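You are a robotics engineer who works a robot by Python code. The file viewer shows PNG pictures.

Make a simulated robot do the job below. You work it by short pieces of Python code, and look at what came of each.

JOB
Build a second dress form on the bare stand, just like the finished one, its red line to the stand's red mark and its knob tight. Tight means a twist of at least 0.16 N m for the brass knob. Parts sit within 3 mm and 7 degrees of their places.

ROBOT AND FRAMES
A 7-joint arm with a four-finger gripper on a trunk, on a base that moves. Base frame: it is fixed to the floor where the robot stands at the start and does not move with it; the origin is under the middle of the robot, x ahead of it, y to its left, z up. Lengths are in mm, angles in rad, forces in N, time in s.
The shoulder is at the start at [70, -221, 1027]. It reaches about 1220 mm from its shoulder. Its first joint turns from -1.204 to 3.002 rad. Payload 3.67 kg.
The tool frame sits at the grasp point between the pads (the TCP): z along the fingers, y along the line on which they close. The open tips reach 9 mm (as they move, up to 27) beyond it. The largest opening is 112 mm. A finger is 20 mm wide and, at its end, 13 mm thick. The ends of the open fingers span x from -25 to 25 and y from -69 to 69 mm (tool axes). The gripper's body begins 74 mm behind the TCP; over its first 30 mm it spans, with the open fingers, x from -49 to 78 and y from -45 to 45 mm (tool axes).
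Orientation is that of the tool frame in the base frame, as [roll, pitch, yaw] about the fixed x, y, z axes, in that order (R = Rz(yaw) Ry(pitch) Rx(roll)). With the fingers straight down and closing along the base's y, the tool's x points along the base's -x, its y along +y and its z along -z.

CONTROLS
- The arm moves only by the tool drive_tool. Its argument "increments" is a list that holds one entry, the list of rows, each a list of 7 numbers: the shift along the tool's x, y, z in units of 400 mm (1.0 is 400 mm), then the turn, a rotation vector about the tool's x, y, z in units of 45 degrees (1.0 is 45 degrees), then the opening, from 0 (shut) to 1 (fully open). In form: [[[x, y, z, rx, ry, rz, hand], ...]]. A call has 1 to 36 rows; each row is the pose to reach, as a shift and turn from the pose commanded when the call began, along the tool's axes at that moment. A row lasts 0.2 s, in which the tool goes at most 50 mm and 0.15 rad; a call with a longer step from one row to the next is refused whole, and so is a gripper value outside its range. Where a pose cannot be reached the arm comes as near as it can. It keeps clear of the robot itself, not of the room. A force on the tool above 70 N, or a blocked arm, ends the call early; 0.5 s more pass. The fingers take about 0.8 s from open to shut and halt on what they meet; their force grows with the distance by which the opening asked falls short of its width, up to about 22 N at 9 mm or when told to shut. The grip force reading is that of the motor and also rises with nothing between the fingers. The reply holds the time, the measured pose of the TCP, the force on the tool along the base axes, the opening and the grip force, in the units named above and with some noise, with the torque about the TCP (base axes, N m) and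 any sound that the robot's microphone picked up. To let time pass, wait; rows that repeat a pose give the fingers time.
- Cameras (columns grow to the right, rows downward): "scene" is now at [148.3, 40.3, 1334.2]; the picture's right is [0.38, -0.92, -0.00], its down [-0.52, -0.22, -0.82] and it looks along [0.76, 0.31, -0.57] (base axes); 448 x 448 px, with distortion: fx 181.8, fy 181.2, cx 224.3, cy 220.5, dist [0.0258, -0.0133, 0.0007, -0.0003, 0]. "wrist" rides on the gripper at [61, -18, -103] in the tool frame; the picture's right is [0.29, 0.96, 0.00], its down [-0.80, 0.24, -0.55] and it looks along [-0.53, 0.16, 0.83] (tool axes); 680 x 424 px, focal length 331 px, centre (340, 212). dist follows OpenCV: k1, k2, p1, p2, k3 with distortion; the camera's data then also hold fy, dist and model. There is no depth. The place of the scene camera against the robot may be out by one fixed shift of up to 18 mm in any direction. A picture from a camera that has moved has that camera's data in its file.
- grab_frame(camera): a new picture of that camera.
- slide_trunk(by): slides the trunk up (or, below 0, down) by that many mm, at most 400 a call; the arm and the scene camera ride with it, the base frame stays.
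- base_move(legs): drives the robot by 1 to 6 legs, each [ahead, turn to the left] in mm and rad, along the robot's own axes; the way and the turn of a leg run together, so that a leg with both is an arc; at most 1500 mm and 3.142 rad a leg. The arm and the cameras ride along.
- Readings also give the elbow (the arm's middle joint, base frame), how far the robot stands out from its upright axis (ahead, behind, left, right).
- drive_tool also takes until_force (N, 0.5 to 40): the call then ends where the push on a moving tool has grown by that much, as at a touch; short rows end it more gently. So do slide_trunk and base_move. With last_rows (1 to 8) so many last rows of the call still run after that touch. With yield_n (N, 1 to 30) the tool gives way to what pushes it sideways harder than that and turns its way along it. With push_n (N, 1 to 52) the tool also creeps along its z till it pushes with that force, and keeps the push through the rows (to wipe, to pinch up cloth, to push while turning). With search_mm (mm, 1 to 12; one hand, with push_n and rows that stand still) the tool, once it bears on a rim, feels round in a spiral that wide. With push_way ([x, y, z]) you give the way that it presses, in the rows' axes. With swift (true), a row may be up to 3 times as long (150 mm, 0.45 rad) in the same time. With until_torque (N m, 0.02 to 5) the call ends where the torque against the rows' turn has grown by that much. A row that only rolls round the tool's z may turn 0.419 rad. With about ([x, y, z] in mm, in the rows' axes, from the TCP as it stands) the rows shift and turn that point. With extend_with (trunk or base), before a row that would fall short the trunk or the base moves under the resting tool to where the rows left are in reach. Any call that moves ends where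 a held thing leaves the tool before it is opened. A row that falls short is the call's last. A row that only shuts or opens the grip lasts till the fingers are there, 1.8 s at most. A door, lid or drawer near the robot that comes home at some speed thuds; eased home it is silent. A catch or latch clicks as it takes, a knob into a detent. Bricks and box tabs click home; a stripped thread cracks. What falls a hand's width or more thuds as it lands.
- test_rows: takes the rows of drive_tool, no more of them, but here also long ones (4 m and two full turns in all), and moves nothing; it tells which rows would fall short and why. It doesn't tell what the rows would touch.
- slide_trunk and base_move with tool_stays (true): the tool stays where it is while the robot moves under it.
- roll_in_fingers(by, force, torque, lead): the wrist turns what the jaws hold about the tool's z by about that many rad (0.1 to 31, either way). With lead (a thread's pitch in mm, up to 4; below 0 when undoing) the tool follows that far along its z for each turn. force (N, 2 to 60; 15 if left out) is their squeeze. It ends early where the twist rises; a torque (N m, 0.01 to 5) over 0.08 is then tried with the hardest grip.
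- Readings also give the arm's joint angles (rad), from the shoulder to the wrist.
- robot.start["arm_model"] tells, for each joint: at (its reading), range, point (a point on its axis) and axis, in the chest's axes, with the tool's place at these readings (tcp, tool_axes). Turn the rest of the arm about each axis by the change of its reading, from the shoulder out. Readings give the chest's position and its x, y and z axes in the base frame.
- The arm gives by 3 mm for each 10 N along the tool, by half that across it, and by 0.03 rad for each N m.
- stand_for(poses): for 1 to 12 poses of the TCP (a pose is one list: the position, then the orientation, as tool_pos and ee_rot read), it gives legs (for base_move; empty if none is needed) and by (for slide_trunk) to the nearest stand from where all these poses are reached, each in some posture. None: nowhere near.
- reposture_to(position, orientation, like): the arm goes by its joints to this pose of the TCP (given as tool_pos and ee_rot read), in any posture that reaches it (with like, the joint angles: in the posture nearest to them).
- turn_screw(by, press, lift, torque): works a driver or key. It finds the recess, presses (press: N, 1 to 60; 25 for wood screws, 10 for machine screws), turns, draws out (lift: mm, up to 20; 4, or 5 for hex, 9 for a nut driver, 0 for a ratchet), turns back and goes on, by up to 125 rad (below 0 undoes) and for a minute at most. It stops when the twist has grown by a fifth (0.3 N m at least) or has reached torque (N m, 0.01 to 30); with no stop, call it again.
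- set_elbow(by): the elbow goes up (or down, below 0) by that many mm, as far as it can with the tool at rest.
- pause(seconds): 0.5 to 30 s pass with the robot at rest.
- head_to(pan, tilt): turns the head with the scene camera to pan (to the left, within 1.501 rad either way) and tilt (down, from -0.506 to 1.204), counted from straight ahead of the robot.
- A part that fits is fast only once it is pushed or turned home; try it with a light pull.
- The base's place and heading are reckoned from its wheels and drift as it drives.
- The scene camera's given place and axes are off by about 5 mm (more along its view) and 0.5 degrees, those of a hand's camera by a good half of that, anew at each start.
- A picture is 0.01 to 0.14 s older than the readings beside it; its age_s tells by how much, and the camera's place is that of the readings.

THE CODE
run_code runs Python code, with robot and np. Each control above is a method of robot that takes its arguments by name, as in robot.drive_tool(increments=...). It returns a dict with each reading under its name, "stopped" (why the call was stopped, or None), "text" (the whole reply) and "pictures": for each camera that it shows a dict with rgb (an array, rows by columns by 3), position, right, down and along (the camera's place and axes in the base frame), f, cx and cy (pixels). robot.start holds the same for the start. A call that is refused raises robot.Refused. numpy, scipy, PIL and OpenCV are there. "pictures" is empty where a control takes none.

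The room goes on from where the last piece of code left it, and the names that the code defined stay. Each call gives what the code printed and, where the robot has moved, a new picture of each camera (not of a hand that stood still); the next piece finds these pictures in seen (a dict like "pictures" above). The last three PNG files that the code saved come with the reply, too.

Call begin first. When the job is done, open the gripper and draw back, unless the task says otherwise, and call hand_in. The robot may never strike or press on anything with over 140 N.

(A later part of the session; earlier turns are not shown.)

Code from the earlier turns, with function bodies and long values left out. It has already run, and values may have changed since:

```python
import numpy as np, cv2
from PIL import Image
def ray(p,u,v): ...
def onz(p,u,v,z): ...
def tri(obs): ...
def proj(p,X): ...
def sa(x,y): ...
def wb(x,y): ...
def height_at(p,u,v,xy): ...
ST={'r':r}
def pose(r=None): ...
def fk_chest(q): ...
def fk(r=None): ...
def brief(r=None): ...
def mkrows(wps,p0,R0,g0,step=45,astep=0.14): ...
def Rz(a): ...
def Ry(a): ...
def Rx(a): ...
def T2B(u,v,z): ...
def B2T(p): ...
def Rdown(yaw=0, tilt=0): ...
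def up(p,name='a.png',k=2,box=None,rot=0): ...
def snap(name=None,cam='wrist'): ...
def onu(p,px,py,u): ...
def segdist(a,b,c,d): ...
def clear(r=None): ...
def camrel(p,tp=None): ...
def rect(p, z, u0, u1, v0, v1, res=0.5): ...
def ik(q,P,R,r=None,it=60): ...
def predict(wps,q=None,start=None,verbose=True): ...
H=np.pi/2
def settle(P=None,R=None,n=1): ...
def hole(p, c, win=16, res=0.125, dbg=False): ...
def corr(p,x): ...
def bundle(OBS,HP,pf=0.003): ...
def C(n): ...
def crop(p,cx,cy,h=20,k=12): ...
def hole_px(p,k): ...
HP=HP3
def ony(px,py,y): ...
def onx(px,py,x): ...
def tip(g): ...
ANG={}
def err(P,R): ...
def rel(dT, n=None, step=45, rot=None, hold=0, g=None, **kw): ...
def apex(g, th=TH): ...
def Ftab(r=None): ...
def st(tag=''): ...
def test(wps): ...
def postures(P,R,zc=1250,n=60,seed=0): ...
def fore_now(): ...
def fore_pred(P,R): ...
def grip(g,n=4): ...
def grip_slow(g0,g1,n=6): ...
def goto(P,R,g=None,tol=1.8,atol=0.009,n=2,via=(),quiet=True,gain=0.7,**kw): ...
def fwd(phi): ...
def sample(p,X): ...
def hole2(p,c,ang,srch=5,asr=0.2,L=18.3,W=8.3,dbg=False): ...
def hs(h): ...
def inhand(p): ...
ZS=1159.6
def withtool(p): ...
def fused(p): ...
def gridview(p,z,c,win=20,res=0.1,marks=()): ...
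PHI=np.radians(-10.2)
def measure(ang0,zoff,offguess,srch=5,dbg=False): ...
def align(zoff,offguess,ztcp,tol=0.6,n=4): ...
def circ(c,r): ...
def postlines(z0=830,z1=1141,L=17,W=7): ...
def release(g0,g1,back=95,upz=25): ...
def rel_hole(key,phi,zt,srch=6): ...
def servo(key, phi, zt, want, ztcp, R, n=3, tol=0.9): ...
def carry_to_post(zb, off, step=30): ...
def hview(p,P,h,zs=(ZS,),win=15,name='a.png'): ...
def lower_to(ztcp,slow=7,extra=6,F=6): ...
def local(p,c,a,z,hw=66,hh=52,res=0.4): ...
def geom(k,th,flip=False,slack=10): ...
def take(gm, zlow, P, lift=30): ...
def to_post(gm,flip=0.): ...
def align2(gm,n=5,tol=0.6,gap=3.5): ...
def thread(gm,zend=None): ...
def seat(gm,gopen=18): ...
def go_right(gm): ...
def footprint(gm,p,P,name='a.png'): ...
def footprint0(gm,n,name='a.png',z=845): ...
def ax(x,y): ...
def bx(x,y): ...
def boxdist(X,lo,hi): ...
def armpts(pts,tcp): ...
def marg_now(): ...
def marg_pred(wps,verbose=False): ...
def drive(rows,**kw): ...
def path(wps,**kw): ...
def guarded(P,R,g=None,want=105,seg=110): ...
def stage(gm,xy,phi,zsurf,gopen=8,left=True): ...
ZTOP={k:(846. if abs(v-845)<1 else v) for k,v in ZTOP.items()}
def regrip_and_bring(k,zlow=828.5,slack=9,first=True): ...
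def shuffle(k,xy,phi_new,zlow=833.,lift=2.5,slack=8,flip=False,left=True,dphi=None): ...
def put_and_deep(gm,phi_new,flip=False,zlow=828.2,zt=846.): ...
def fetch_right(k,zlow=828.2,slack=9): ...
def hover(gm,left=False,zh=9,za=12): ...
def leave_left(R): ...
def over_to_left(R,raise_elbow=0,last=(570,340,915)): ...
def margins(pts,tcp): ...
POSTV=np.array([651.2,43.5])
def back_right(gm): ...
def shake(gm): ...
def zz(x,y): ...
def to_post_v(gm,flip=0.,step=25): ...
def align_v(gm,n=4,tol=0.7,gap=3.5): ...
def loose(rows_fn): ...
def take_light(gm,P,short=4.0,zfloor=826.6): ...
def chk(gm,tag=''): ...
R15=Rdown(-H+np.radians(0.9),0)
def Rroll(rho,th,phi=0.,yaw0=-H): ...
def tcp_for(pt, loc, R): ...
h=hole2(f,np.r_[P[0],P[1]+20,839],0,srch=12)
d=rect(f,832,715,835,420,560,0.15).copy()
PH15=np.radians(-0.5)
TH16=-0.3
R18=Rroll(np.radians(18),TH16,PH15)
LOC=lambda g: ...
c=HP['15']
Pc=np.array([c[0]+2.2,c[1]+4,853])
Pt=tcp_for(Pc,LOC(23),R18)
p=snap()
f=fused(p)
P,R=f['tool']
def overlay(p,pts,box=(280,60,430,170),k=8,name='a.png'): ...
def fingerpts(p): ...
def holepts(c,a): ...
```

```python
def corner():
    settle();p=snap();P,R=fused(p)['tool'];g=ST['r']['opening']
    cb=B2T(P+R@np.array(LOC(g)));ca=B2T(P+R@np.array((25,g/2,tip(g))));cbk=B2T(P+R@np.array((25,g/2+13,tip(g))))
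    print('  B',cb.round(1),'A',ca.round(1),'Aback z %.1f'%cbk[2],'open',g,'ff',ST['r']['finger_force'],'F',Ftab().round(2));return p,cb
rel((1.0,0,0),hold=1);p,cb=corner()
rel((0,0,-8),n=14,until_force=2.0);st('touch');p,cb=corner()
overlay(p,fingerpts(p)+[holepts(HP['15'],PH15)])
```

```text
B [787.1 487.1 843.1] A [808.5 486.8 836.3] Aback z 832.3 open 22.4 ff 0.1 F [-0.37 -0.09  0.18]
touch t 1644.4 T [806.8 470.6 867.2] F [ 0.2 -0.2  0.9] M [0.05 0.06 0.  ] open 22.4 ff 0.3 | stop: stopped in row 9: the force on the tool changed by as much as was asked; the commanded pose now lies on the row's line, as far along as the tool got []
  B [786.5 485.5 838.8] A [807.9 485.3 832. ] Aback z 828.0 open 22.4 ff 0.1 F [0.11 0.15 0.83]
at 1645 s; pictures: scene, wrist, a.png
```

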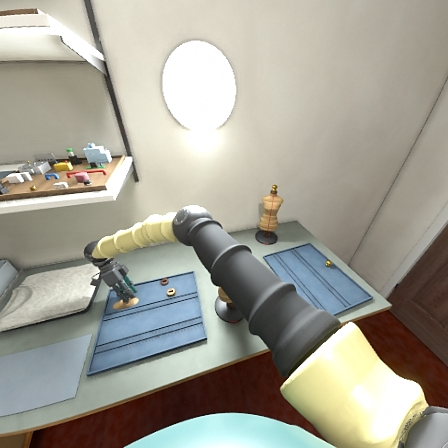

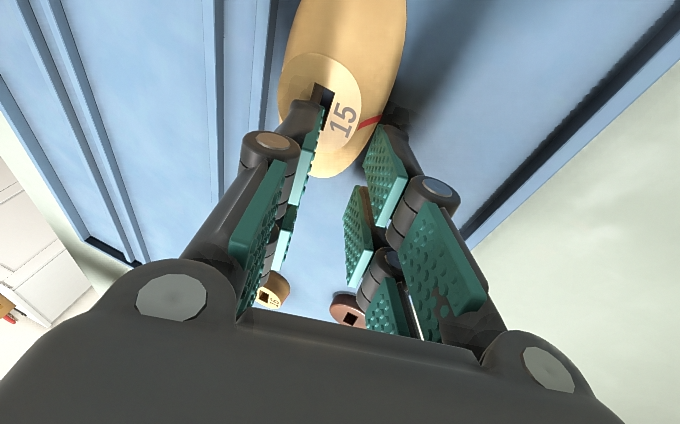

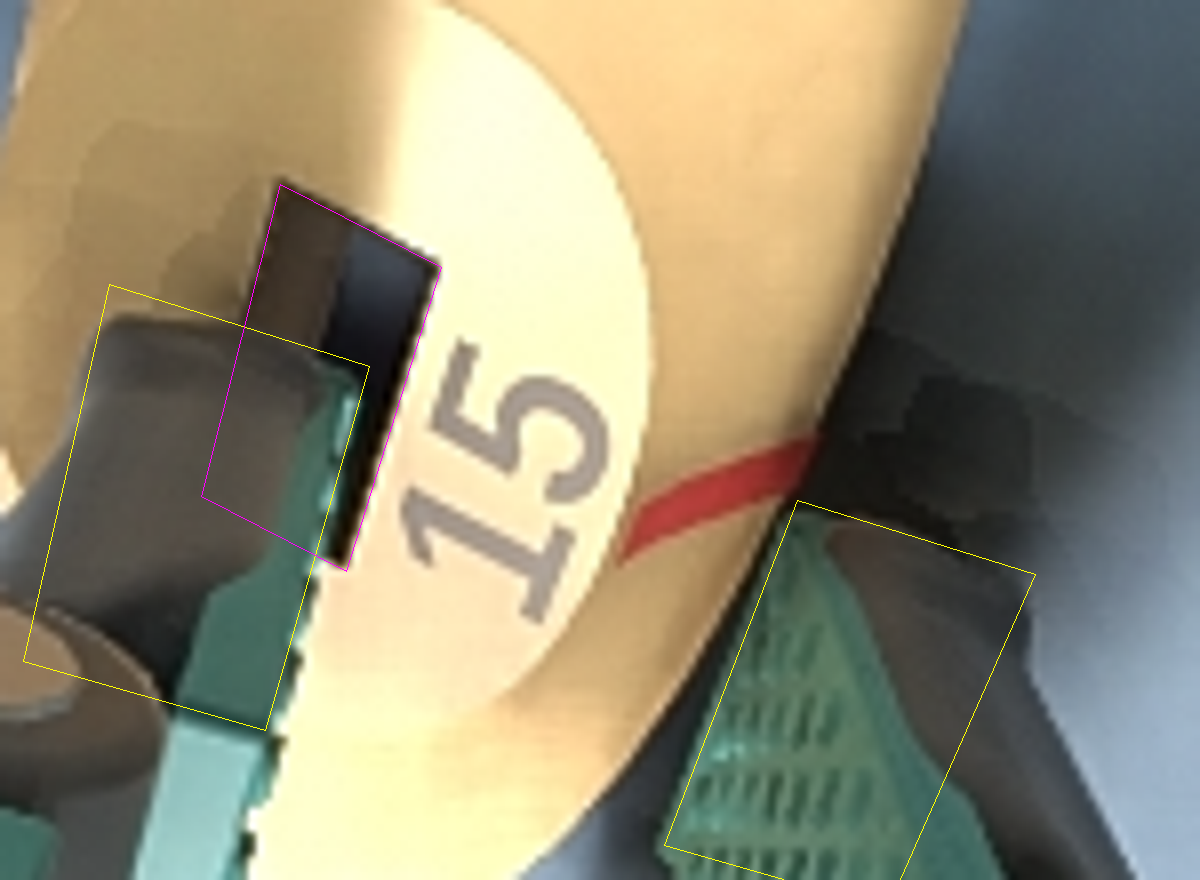

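```python
grip_slow(22.4,16,5);p,cb=corner();overlay(p,fingerpts(p)+[holepts(HP['15'],PH15)],name='a.png')
```

```text
B [789.4 485.9 838.2] A [804.7 485.7 833.2] Aback z 829.2 open 16.1 ff 0.7 F [-0.98  0.23  0.13]
at 1647 s; pictures: scene, wrist, a.png
```

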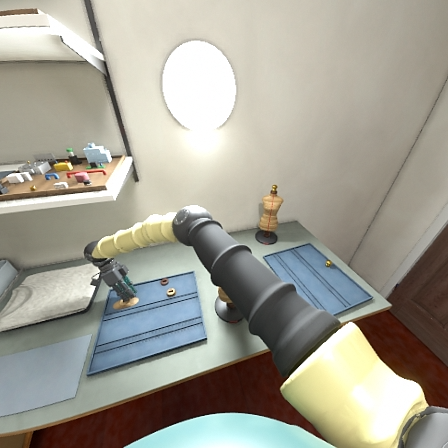

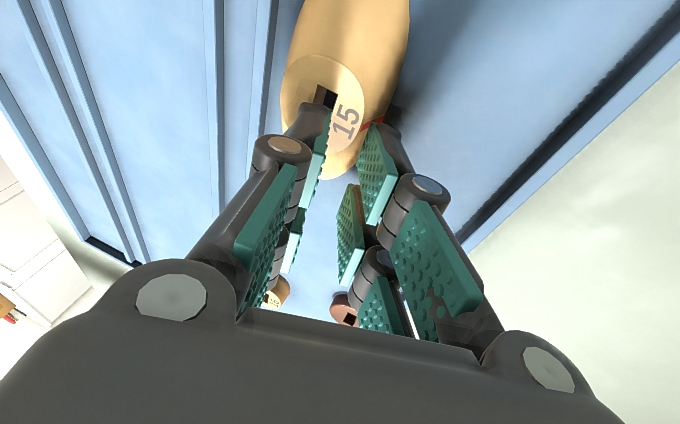

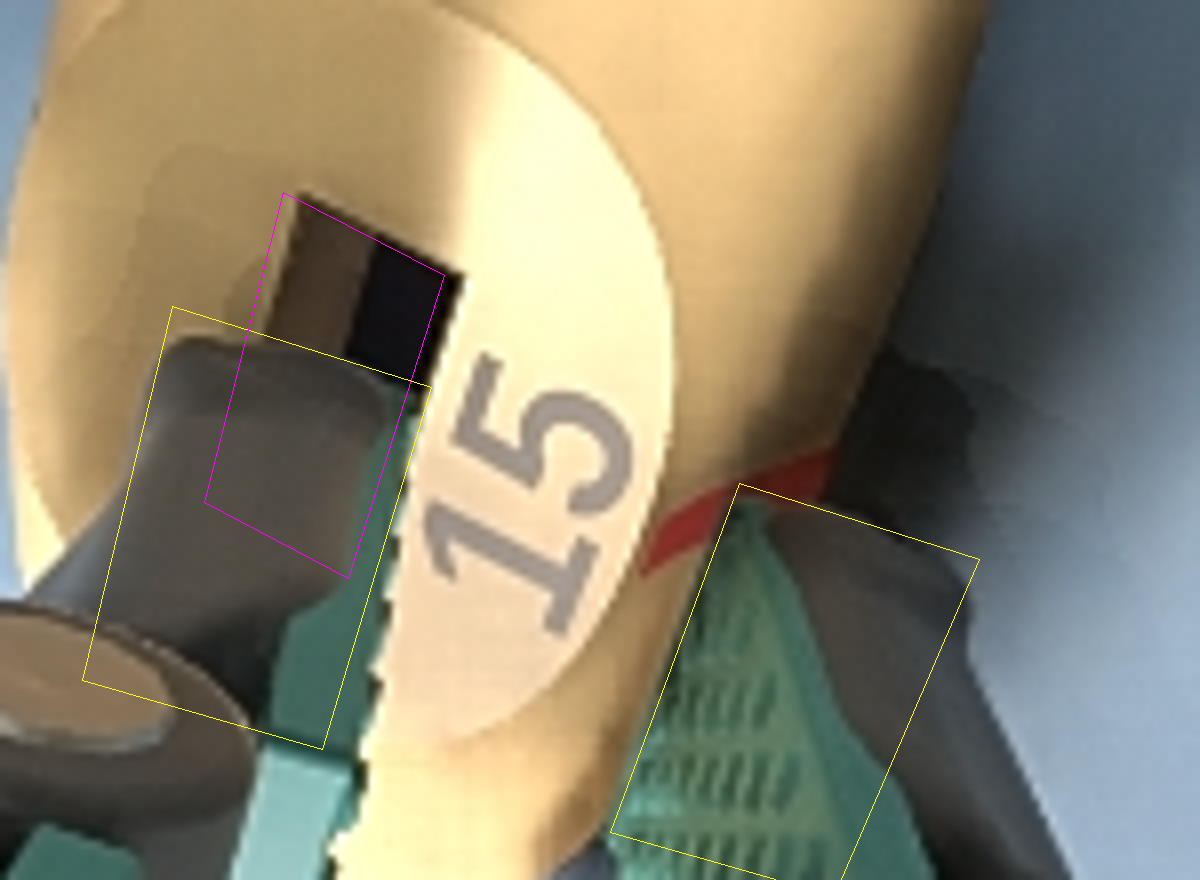

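```python
grip_slow(16,11,4);p,cb=corner()
def roll_about(pt,ang,lift=0.,du=0.,n=6,**kw):
    P,R=pose();Pt=B2T(P);Q=Rz(PH15)@Ry(ang)@Rz(-PH15)
    d=np.array(pt)+Q@(Pt-np.array(pt))-Pt+np.array([du,0,lift])
    return rel(d,rot=Rz(PH15)@np.array([0,ang,0]),n=n,**kw)
A0=np.array([808.2,484,826.3])
loose(lambda: roll_about(A0,np.radians(6),lift=0.5,n=6,hold=1));p,cb=corner()
overlay(p,fingerpts(p)+[holepts(HP['15']+[1.2,0,0],PH15)],box=(250,10,450,190),k=6)
```

```text
B [789.9 485.6 838.7] A [804.6 485.5 834.1] Aback z 830.2 open 15.4 ff 8.1 F [ 0.8  -0.7   3.34]
  B [791.4 487.9 841.9] A [805.1 487.7 836. ] Aback z 830.8 open 14.9 ff 7.1 F [0.06 0.14 2.68]
at 1652 s; pictures: scene, wrist, a.png
```

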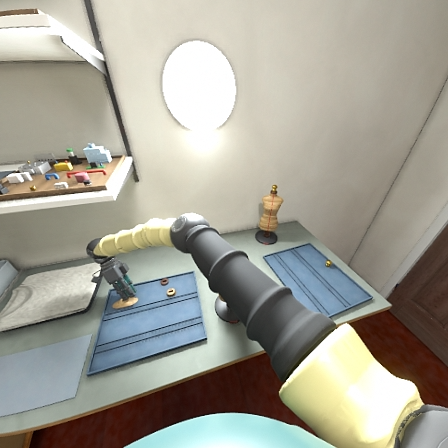

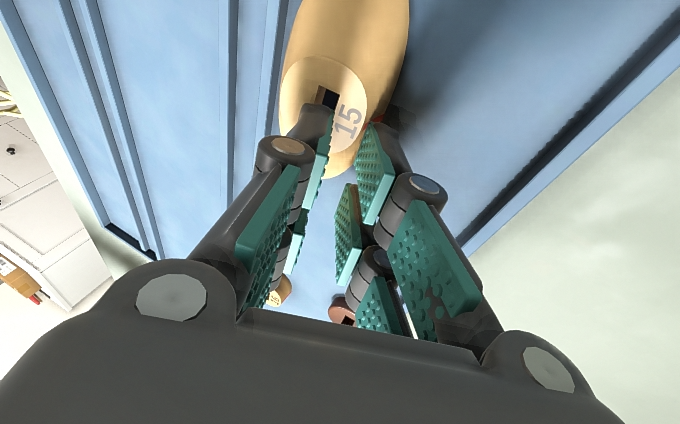

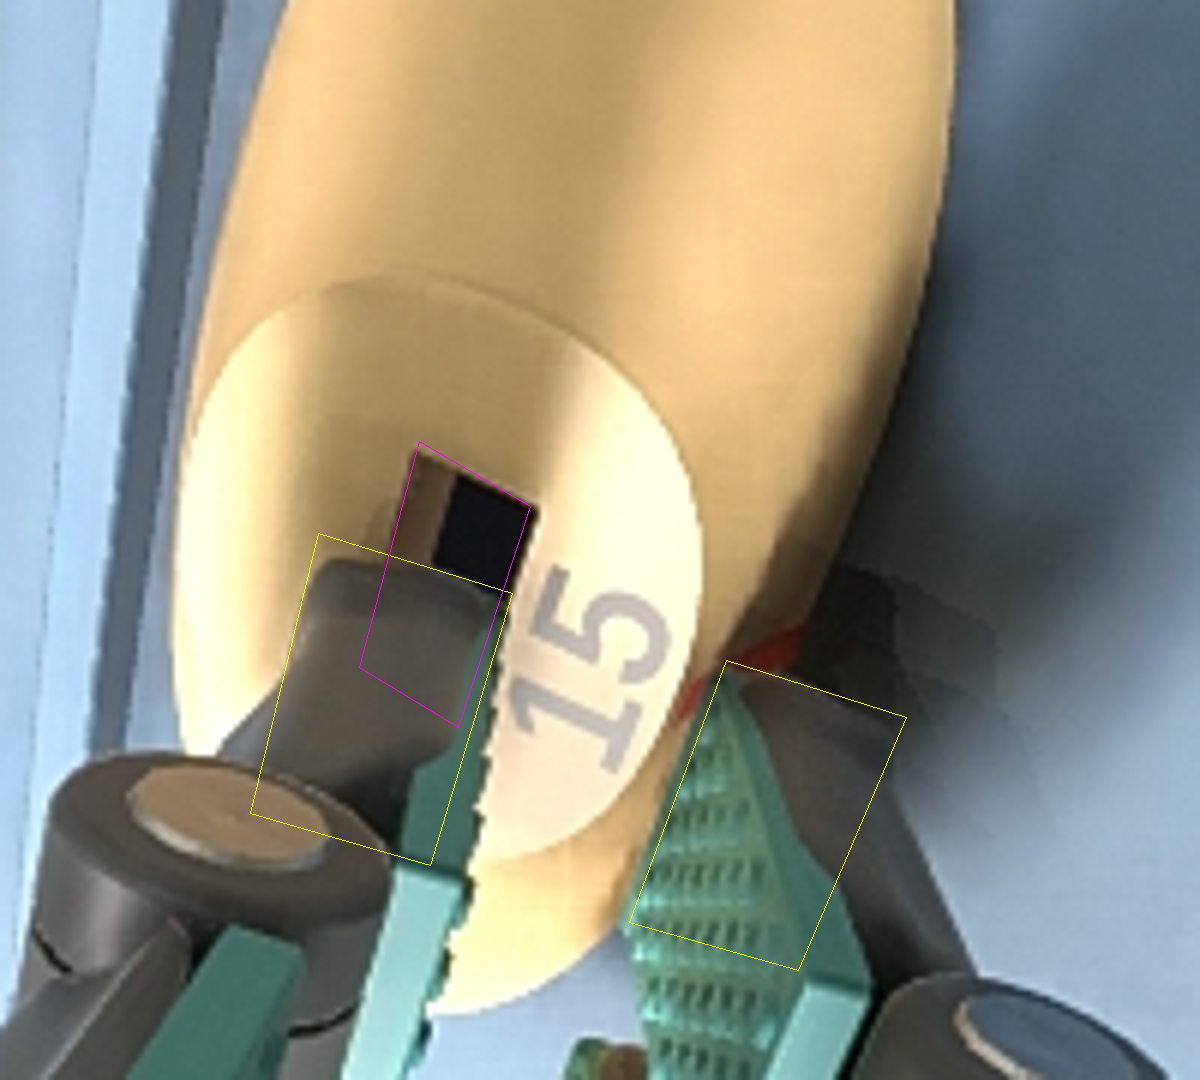

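```python
loose(lambda: roll_about(A0,np.radians(6),lift=-0.2,n=6,hold=1));p,cb=corner();print(marg_now().round())
overlay(p,fingerpts(p),box=(250,10,450,190),k=6)
```

```text
B [793.6 486.1 843.1] A [806.1 485.9 836. ] Aback z 829.6 open 14.4 ff 6.5 F [-0.65 -0.45  3.32]
[ 82. 164. 510.  87.]
at 1655 s; pictures: scene, wrist, a.png
```

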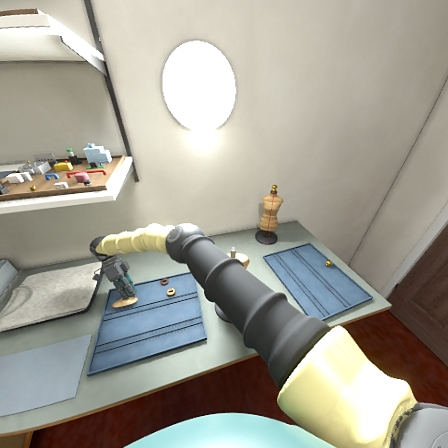

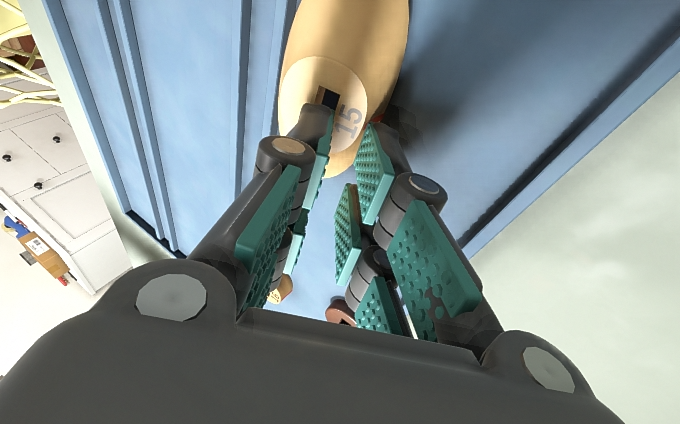

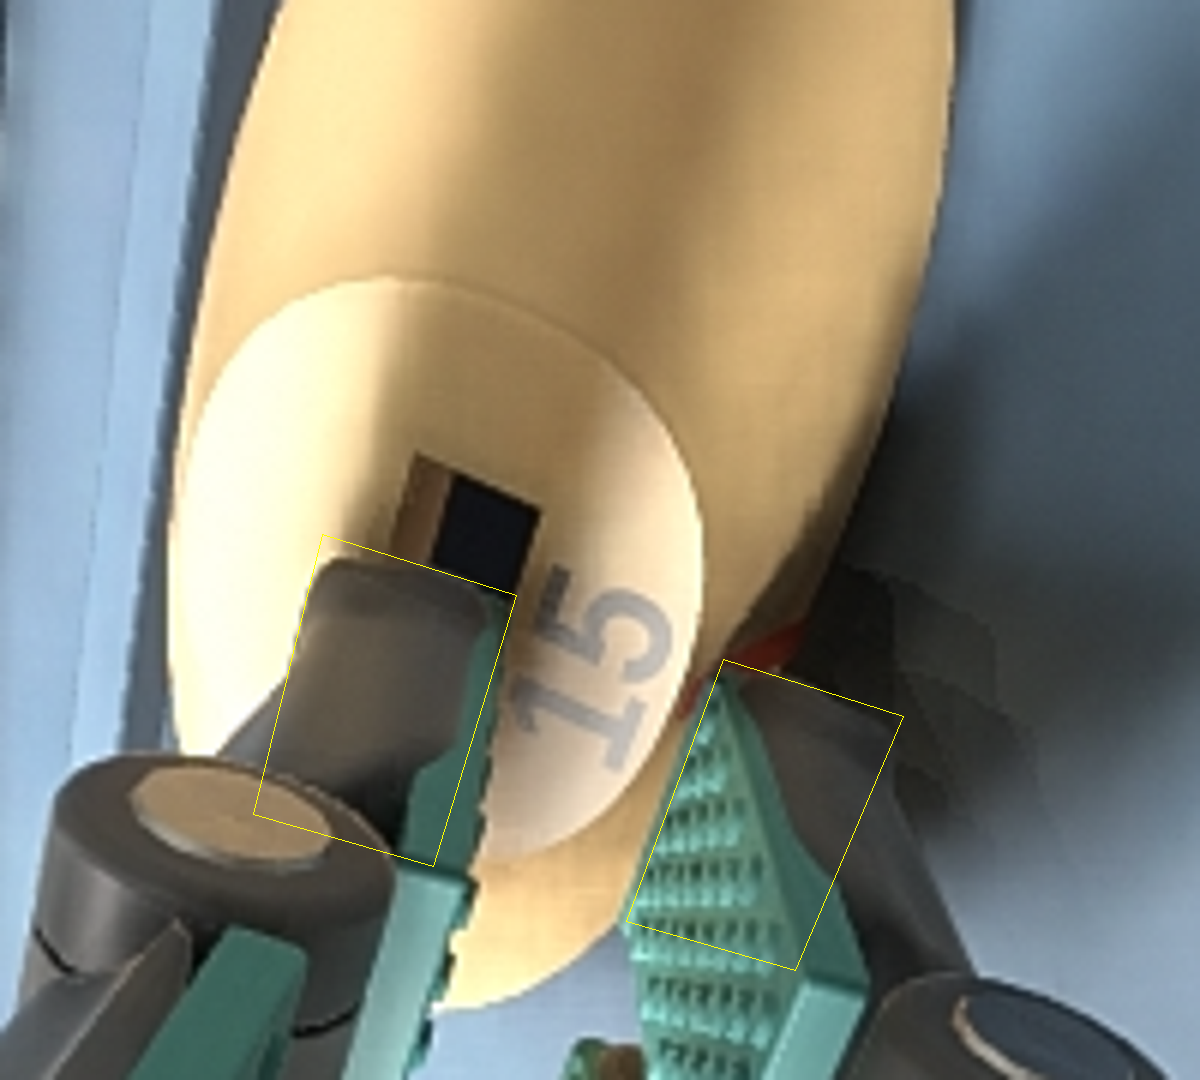

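```python
for i in range(3):
    loose(lambda: rel((-7.5,0,0),n=6,hold=1));p,cb=corner()
    if abs(Ftab()[0])>6 or ST['r']['finger_force']<3: break
overlay(p,fingerpts(p),box=(200,10,450,190),k=5)
```

```text
B [788.  486.9 842.9] A [800.9 486.7 835.6] Aback z 829.2 open 14.8 ff 6.8 F [ 3.27 -0.09  3.28]
  B [782.  487.  842.5] A [791.6 486.9 837. ] Aback z 830.6 open 11.1 ff 0.3 F [3.15 0.06 3.97]
at 1659 s; pictures: scene, wrist, a.png
```

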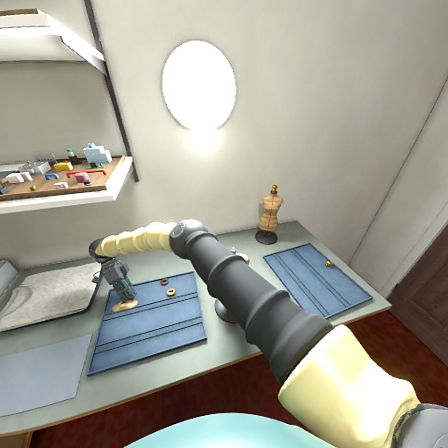

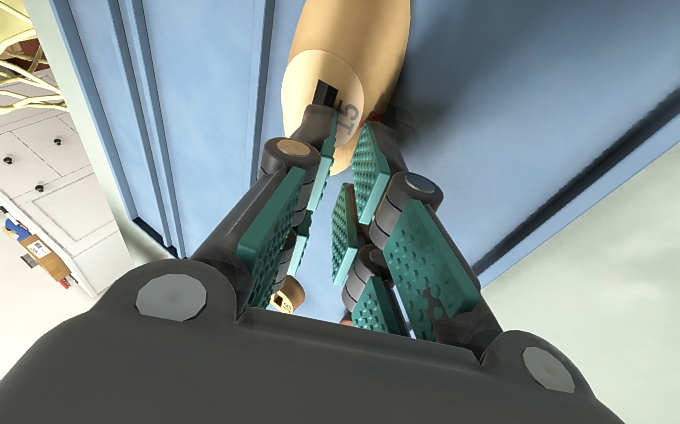

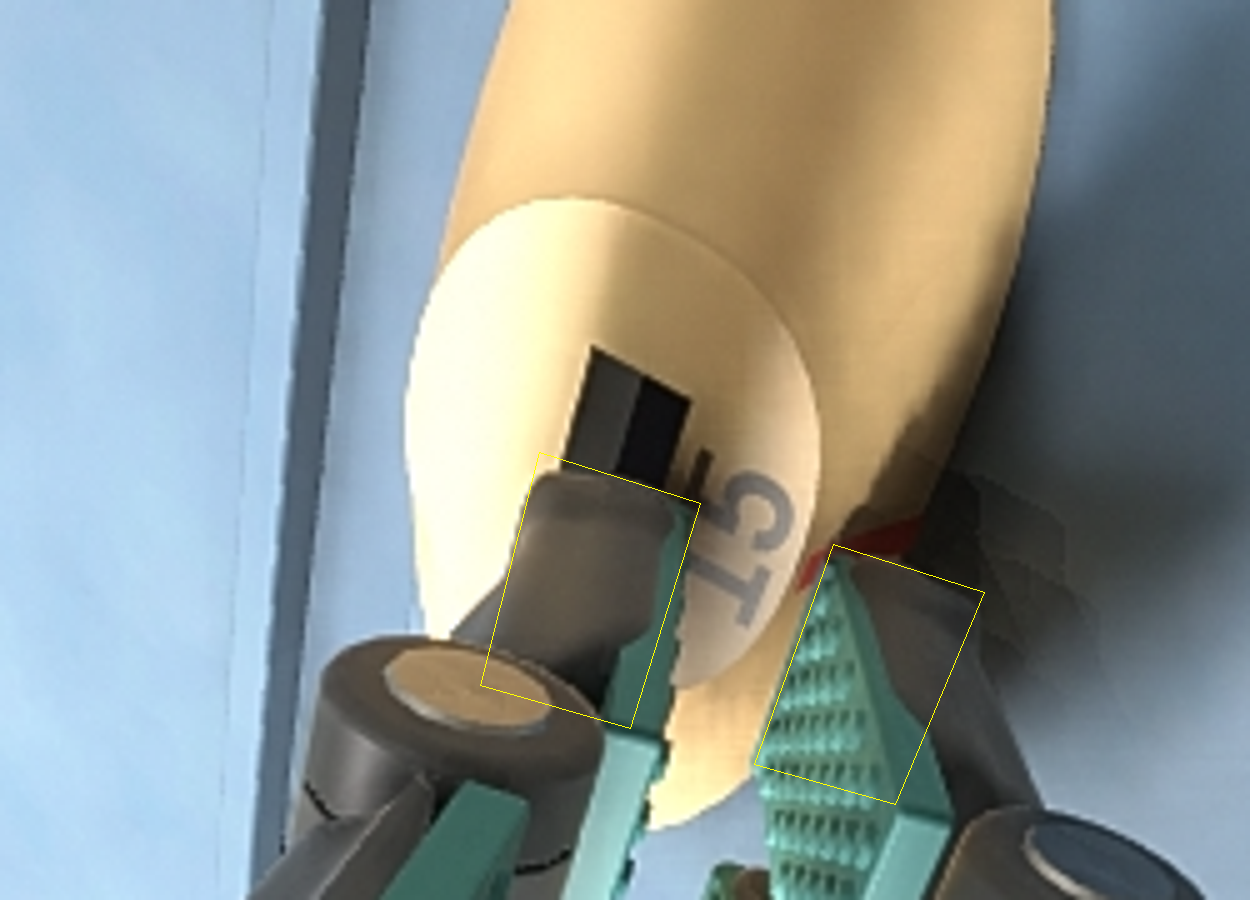

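```python
rel((4,0,4),n=3);rel((3,0,14),n=3)
R15=Rdown(-H+PH15,0)
guarded(T2B(772,466,882),R15,g=66)
goto(T2B(772,466,880),R15,tol=1.5)
settle();p=snap();f=fused(p);P=B2T(f['tool'][0]);print(P,marg_now().round())
def ruler(f,z,u0,u1,v0,v1,res=0.15,name='a.png'):
    d=rect(f,z,u0,u1,v0,v1,res).copy()
    for u in range(int(np.ceil(u0/10)*10),int(u1),10):
        y=int((u1-u)/res);cv2.line(d,(0,y),(25,y),(255,0,0),1);cv2.putText(d,str(u),(28,y+4),0,0.45,(255,0,0),1)
    for v in range(int(np.ceil(v0/10)*10),int(v1),10):
        x=int((v1-v)/res);cv2.line(d,(x,0),(x,15),(255,0,0),1);cv2.putText(d,str(v),(x-14,30),0,0.45,(255,0,0),1)
    Image.fromarray(d).save(name)
ruler(f,832,705,825,420,560)
```

```text
t 1659.7 pos [564.0, 742.3, 869.2] rot [-2.602, 0.265, 2.102] F [0.9, -0.3, -0.3] M [0.03, -0.06, 0.0] open 11.1 ff 0.1 
  q [1.534, -0.258, 0.981, 0.784, 2.222, 1.693, -0.684] elbow [519.1, 414.4, 1236.1] chest [-18.4, 238.2, 1276.2] stopped stopped in row 3: the held thing left the tool; the commanded pose is now the measured one
   ["joints allow a turn about the tool's z of: [3.84, -2.269]", 'stops so far: 2, the hardest at 111 N', 'stopped in row 3: the held thing left the tool; the commanded pose is now the measured one']
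Traceback (most recent call last):
  File "code155", line 2, in <module>
    rel((4,0,4),n=3);rel((3,0,14),n=3)
    ~~~^^^^^^^^^^^^^
  File "code32", line 22, in rel
    return drive(rows+[rows[-1]]*hold,**kw)
  File "code72", line 31, in drive
    brief();raise RuntimeError(r['stopped'])
            ^^^^^^^^^^^^^^^^^^^^^^^^^^^^^^^^
RuntimeError: stopped in row 3: the held thing left the tool; the commanded pose is now the measured one
at 1660 s; pictures: scene, wrist
```

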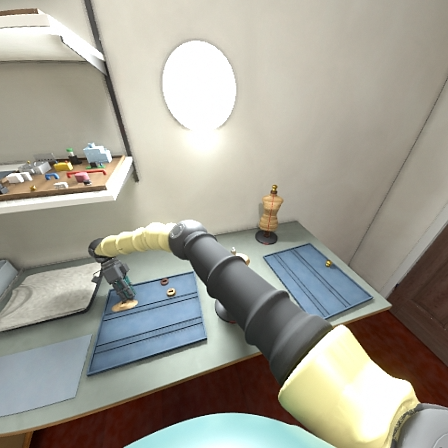

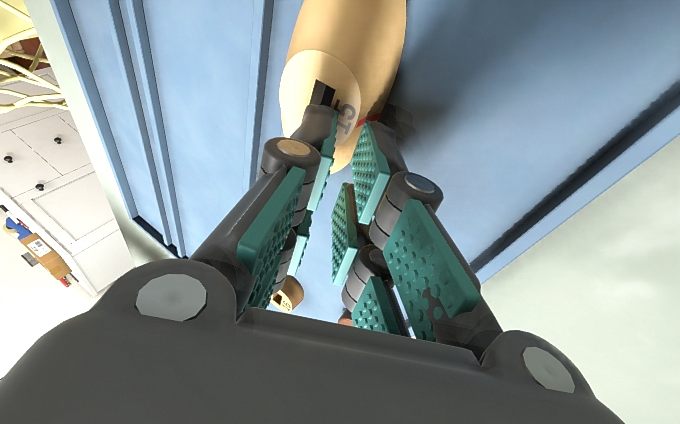

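```python
loose(lambda: rel((4,0,16),n=4))
R15=Rdown(-H+PH15,0)
guarded(T2B(772,466,884),R15,g=66)
goto(T2B(772,466,880),R15,tol=1.5)
settle();p=snap();f=fused(p);P=B2T(f['tool'][0]);print(P,marg_now().round())
def ruler(f,z,u0,u1,v0,v1,res=0.15,name='a.png'):
    d=rect(f,z,u0,u1,v0,v1,res).copy()
    for u in range(int(np.ceil(u0/10)*10),int(u1),10):
        y=int((u1-u)/res);cv2.line(d,(0,y),(25,y),(255,0,0),1);cv2.putText(d,str(u),(28,y+4),0,0.45,(255,0,0),1)
    for v in range(int(np.ceil(v0/10)*10),int(v1),10):
        x=int((v1-v)/res);cv2.line(d,(x,0),(x,15),(255,0,0),1);cv2.putText(d,str(v),(x-14,30),0,0.45,(255,0,0),1)
    Image.fromarray(d).save(name)
ruler(f,832,705,825,420,560)
```

```text
guarded -> [771. 467. 884.] [ 60. 289. 437. 119.]
[771.45 466.41 880.22] [ 63. 288. 434. 117.]
at 1665 s; pictures: scene, wrist, a.png
```

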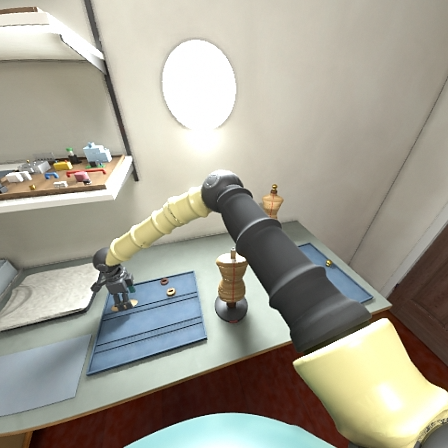

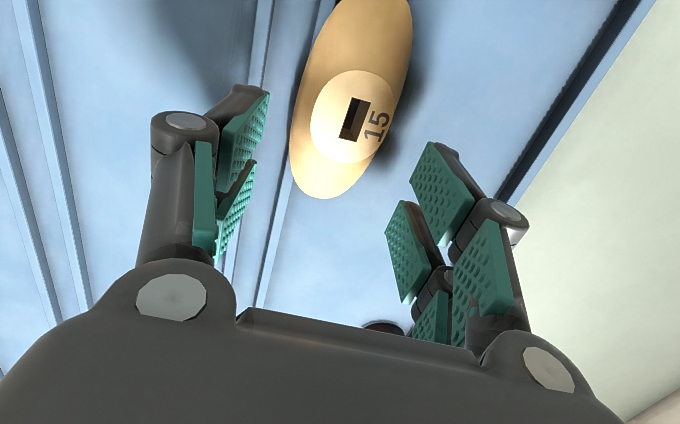

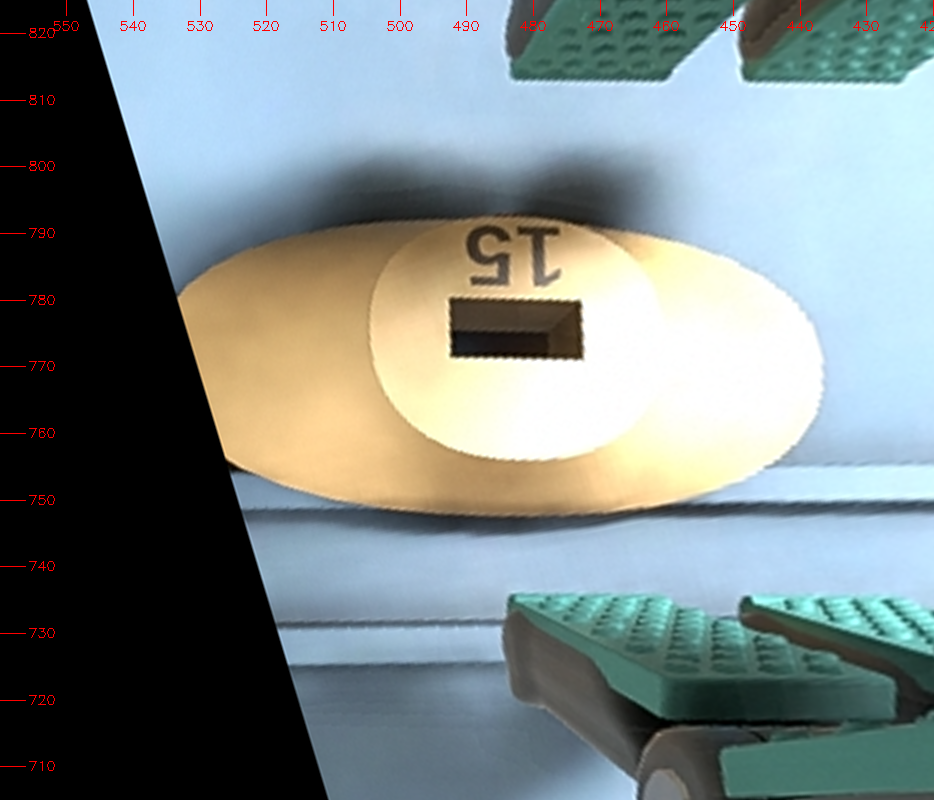

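```python
goto(T2B(759,485,878),R15,g=80,tol=1.2)
zt=831.3+tip(80)
goto(T2B(759,485,zt),R15,tol=1.2,step=4,until_force=3);st('low')
rel((-20,0,0),n=16,until_force=8);st('pushed');settle();p=snap();f=fused(p);print(B2T(f['tool'][0]),Ftab())
ruler(f,832,705,825,420,560)
```

```text
goto [759. 485. 878.] err [ 2.1 -2.   2. ] [ 2. -1. -2.]
low t 1670.1 T [759.6 485.6 852.7] F [-0.5 -1.2 -0.1] M [ 0.01 -0.01  0.02] open 79.7 ff 0.1 | stop: None []
pushed t 1673.7 T [741.3 484.2 852. ] F [0.4 0.6 0. ] M [-0.01 -0.04  0.01] open 79.7 ff 0.3 | stop: None []
[740.2  483.98 852.24] [ 0.22  0.07 -0.29]
at 1674 s; pictures: scene, wrist, a.png
```

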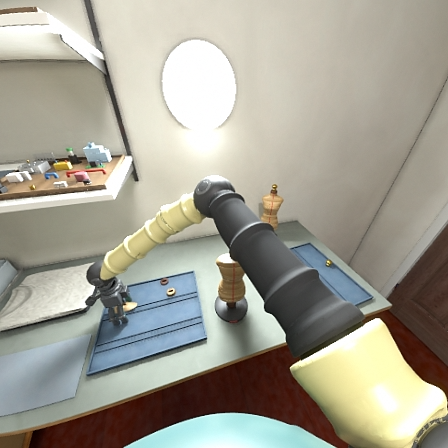

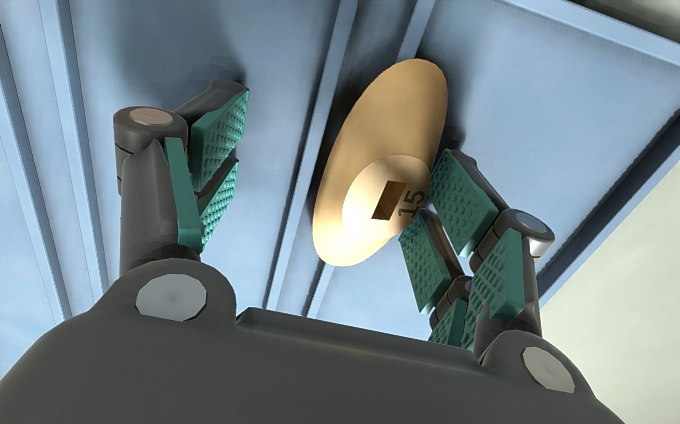

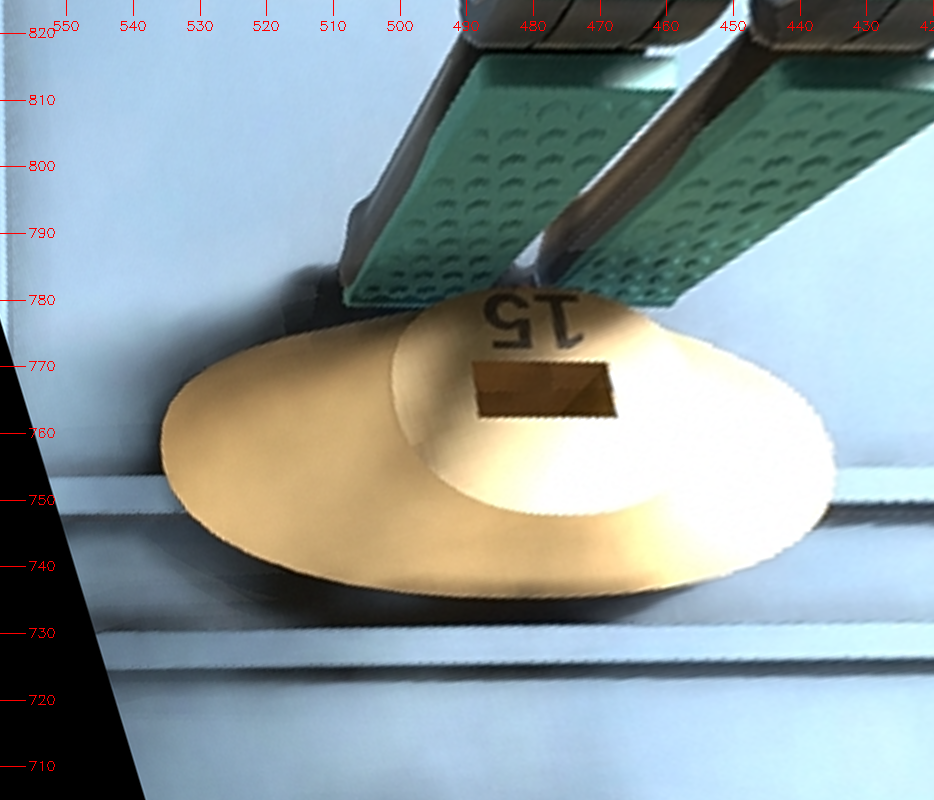

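```python
rel((-16.5,0,1),n=18,until_force=6);st('pushed');settle();p=snap();f=fused(p);print(B2T(f['tool'][0]),Ftab())
ruler(f,832,690,810,420,560)
```

```text
pushed t 1678.3 T [722.3 485.4 855.4] F [ 0.3 -0.2 -0.4] M [ 0.02  0.01 -0.01] open 79.7 ff 0.1 | stop: None []
[722.7  485.27 854.79] [-0.25 -0.34  0.29]
at 1679 s; pictures: scene, wrist, a.png
```

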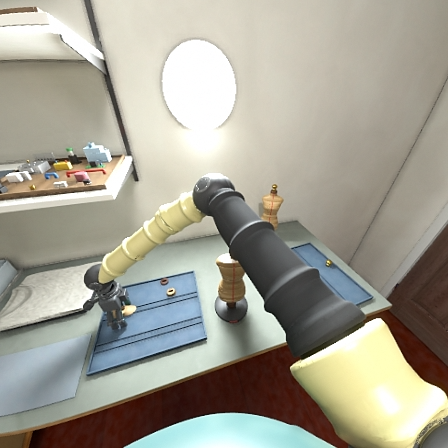

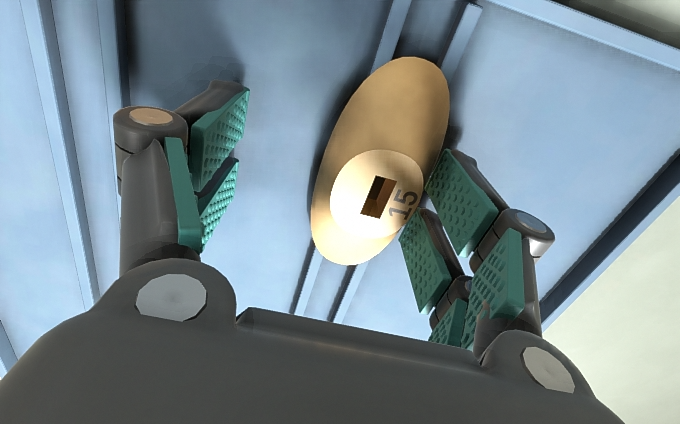

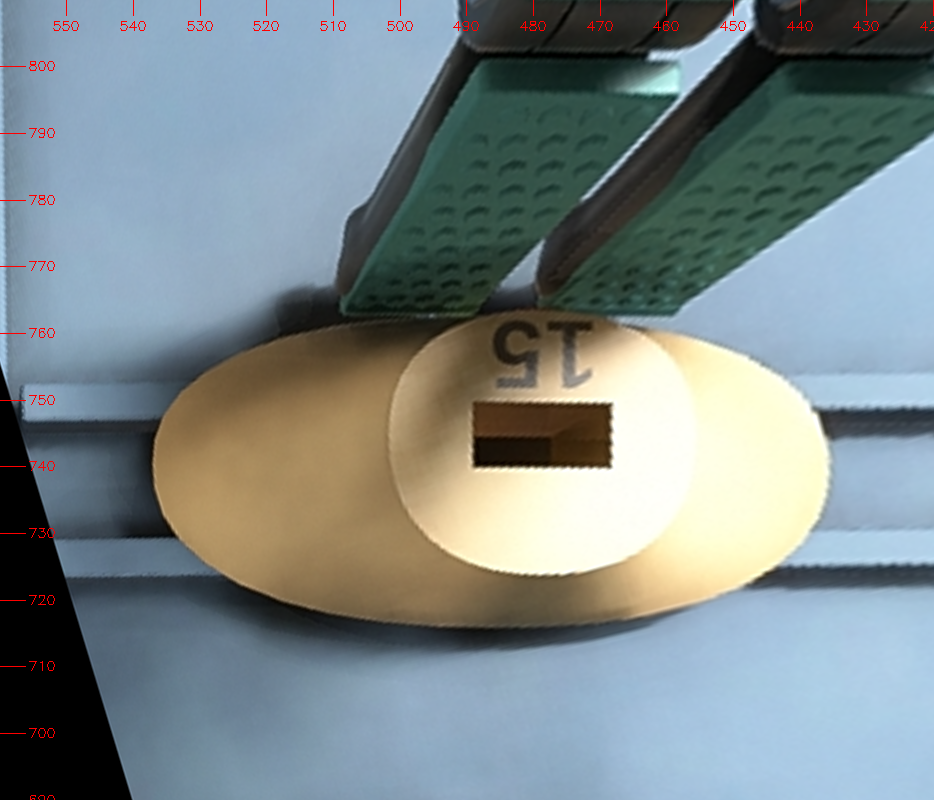

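```python
rel((3,0,0));rel((0,0,24),n=4)
HP['15']=np.array([740.6,486,847.]);ZTOP['15']=847.;ANG['15']=np.pi+np.radians(-0.5)
gm=geom('15',0,flip=True,slack=11)
p,P,h=hover(gm,left=True,zh=9,za=3)
def take_depth(gm,P,ztip,short=4.0):
    grip(gm['w']+7,3)
    z=ztip-gm['dz'];d=P[2]-z
    rel((0,0,-d),n=int(np.ceil(d/1.0)),until_force=2.5);st('deep')
    if ST['r']['stopped']:
        if B2T(pose()[0])[2]-z>3: raise RuntimeError('early touch')
        rel((0,0,0.9))
    p,P,h=rel_hole(gm['k'],gm['phi'],ZTOP[gm['k']]);print('  hole-tcp',(h['c']-P).round(1),'want',gm['want'].round(1),hs(h),'tip z %.1f'%(P[2]+gm['dz']))
    gm['zoff']=ZTOP[gm['k']]-(P[2]+B2T(pose()[0])[2])/2;gm['Rpick']=fused(p)['tool'][1]
    grip_slow(gm['w']+7,gm['w']-short,6);st('shut')
take_depth(gm,P,828.3)
chk(gm,'shut');rel((0,0,6),n=4);chk(gm,'up 6');ST['r']=robot.pause(seconds=5);p,P,h=chk(gm,'5 s later');gm['h']=h
```

```text
guarded -> [741. 486. 886.] [ 47. 319. 452. 131.]
  servo e [ 0.2 -0.3  2.9] [-3.  8.  6.] c [741.04 486.41 847.  ] ang 179.5 L 18.30 W 8.53 sc 1.15
  servo e [0.5 0.  0.7] [-6. -3. -4.] c [740.69 486.73 847.  ] ang 179.5 L 18.24 W 8.48 sc 1.10
  margins [ 47. 318. 453. 132.]
deep t 1689.9 T [741.1 487.5 855.4] F [ 1.2 -0.3  0.2] M [ 0.02  0.01 -0.02] open 53.6 ff 0.0 | stop: None []
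  hole-tcp [-0.4 -0.2 -8. ] want [ 0.7 -0.   0. ] c [740.97 487.   847.  ] ang 179.5 L 18.23 W 8.51 sc 1.15 tip z 828.6
shut t 1692.2 T [741.2 486.7 853.7] F [0.1 0.2 0.4] M [-0.01 -0.01  0.07] open 47.3 ff 8.3 | stop: None []
   shut t 1692.7 z 853.8 open 47.3 ff 9.0 Fz 0.6 c [ 0.86 -0.55 -8.19] ang 179.8 L 18.33 W 8.57 sc 1.12
   up 6 t 1694.3 z 861.2 open 47.3 ff 7.5 Fz -0.1 c [ 0.85 -0.54 -8.19] ang 179.8 L 18.37 W 8.59 sc 1.16
   5 s later t 1699.8 z 861.1 open 47.3 ff 8.0 Fz 0.3 c [ 0.85 -0.53 -8.19] ang 179.7 L 18.33 W 8.57 sc 1.11
at 1700 s; pictures: scene, wrist
```

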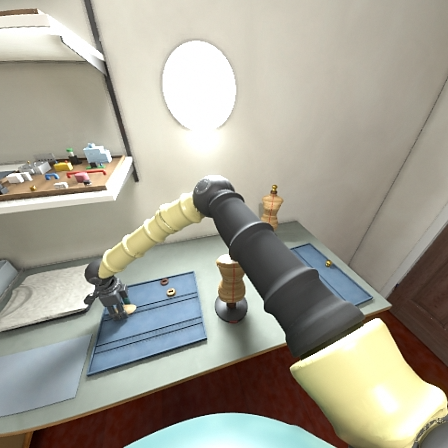

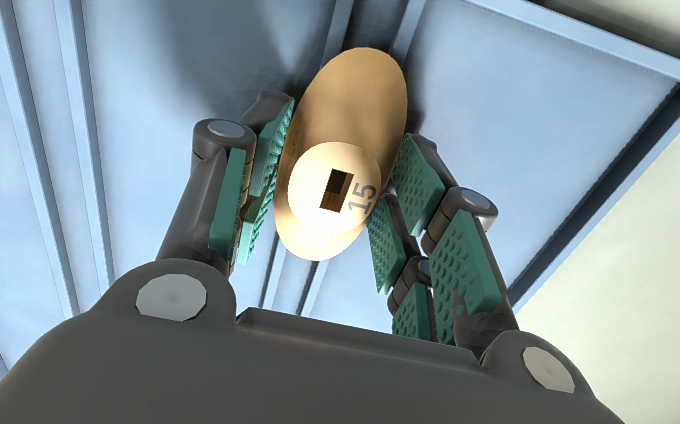

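```python
rel((0,0,11),n=4);print(marg_now().round())
Rk=gm['R']
guarded(T2B(660,420,878),Rk,seg=40);chk(gm)
guarded(T2B(570,370,915),Rk,seg=60);guarded(T2B(560,290,1100),Rk,seg=70);guarded(T2B(530,230,1280),Rk,seg=100);p,P,h=chk(gm,'high')
dphi=PHI-gm['h']['ang'];print(np.degrees(dphi))
print(marg_pred([(T2B(560,170,1270),Rz(dphi/2)@gm['Rpick']),(T2B(600,110,1250),Rz(dphi)@gm['Rpick']),(T2B(*POSTV,1200),Rz(dphi)@gm['Rpick']),(T2B(*POSTV,1135),Rz(dphi)@gm['Rpick'])],True))
```

```text
[ 55. 319. 451. 125.]
  guarded -> [660. 423. 877.] [ 80. 396. 444. 130.]
    t 1704.0 z 877.3 open 47.3 ff 8.6 Fz -0.4 c [ 0.77 -0.39 -8.19] ang 179.9 L 18.29 W 8.63 sc 0.79
  guarded -> [570. 369. 917.] [121. 443. 472. 157.]
  guarded -> [ 561.  291. 1100.] [112. 497. 515. 217.]
  guarded -> [ 531.  233. 1279.] [148. 531. 591. 293.]
   high t 1712.0 z 1279.4 open 47.3 ff 8.2 Fz -0.3 c [ 0.83 -0.59 -8.19] ang 179.7 L 18.49 W 8.70 sc 0.79
-189.94035997965818
   to [ 560.  170. 1270.] shelf,wall,form,post [148. 499. 542. 246.] q [2.77 0.49 0.77 2.26 2.44 1.06 1.22] elbow [ 353. -207. 1705.] e 0.000
   to [ 600.  110. 1250.] shelf,wall,form,post [166. 460. 468. 198.] q [2.96 0.21 0.33 2.24 2.8  0.82 2.33] elbow [ 279.  -85. 1772.] e 0.000
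   to [ 651.   43. 1200.] shelf,wall,form,post [205. 409. 376. 135.] q [2.85 0.26 0.21 2.19 2.7  0.75 2.25] elbow [ 334. -113. 1749.] e 0.000
   to [ 651.   43. 1135.] shelf,wall,form,post [237. 409. 369.  70.] q [2.75 0.22 0.18 2.23 2.66 0.61 2.27] elbow [ 382.  -95. 1731.] e 0.000
[148.26 408.53 368.66  69.52]
at 1712 s; pictures: scene, wrist
```

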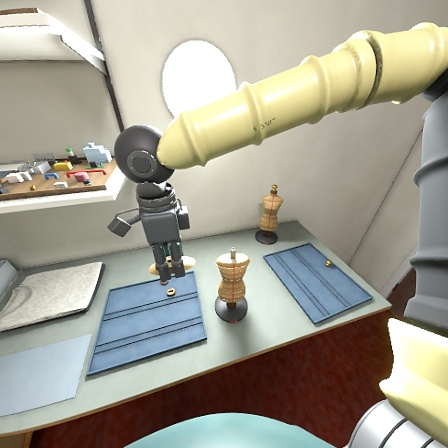

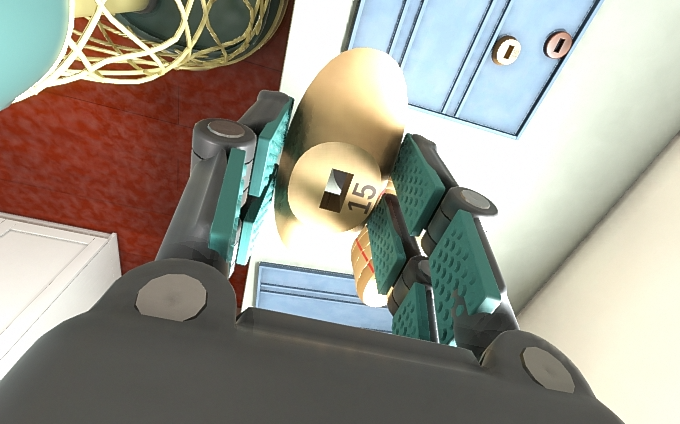

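```python
gm['dphi']=dphi
path([(T2B(580,190,1265),Rz(dphi/2)@gm['Rpick'])],step=20,astep=0.08);print(marg_now().round(),ST['r']['joint angles'])
path([(T2B(615,120,1240),Rz(dphi)@gm['Rpick'])],step=20,astep=0.08,hold=1);brief()
p,P,h=to_post_v(gm,step=15)
hview(p,P,h,zs=(ZS,1148.4),win=15,name='a.png');up(p,'b.png',2)
```

```text
[135. 479. 544. 246.] [2.653, 0.499, 0.866, 2.213, 2.363, 1.105, 1.292]
t 1722.1 pos [521.2, 343.7, 1239.7] rot [-3.14, 0.001, -1.372] F [-0.7, -0.3, -0.7] M [0.0, -0.01, -0.01] open 47.3 ff 8.2 
  q [2.791, 0.45, 0.56, 2.22, 2.443, 0.962, 2.693] elbow [395.3, -48.1, 1714.6] chest [-18.8, 237.8, 1275.4] stopped None
   ["joints allow a turn about the tool's z of: [0.698, -6.109]", 'stops so far: 2, the hardest at 111 N']
  in-hand change [ 0.  -0.1  0. ] c [-0.73  0.61 -8.19] ang -10.3 L 18.79 W 8.76 sc 0.53 open 47.3
  in-hand change [0.  0.1 0. ] c [-0.71  0.74 -8.19] ang -9.6 L 18.56 W 8.78 sc 0.56 open 47.3
  aligned 1 [ 0.5  0.7 -0.1] [1. 1. 5.]
at 1726 s; pictures: scene, wrist, a.png, b.png
```

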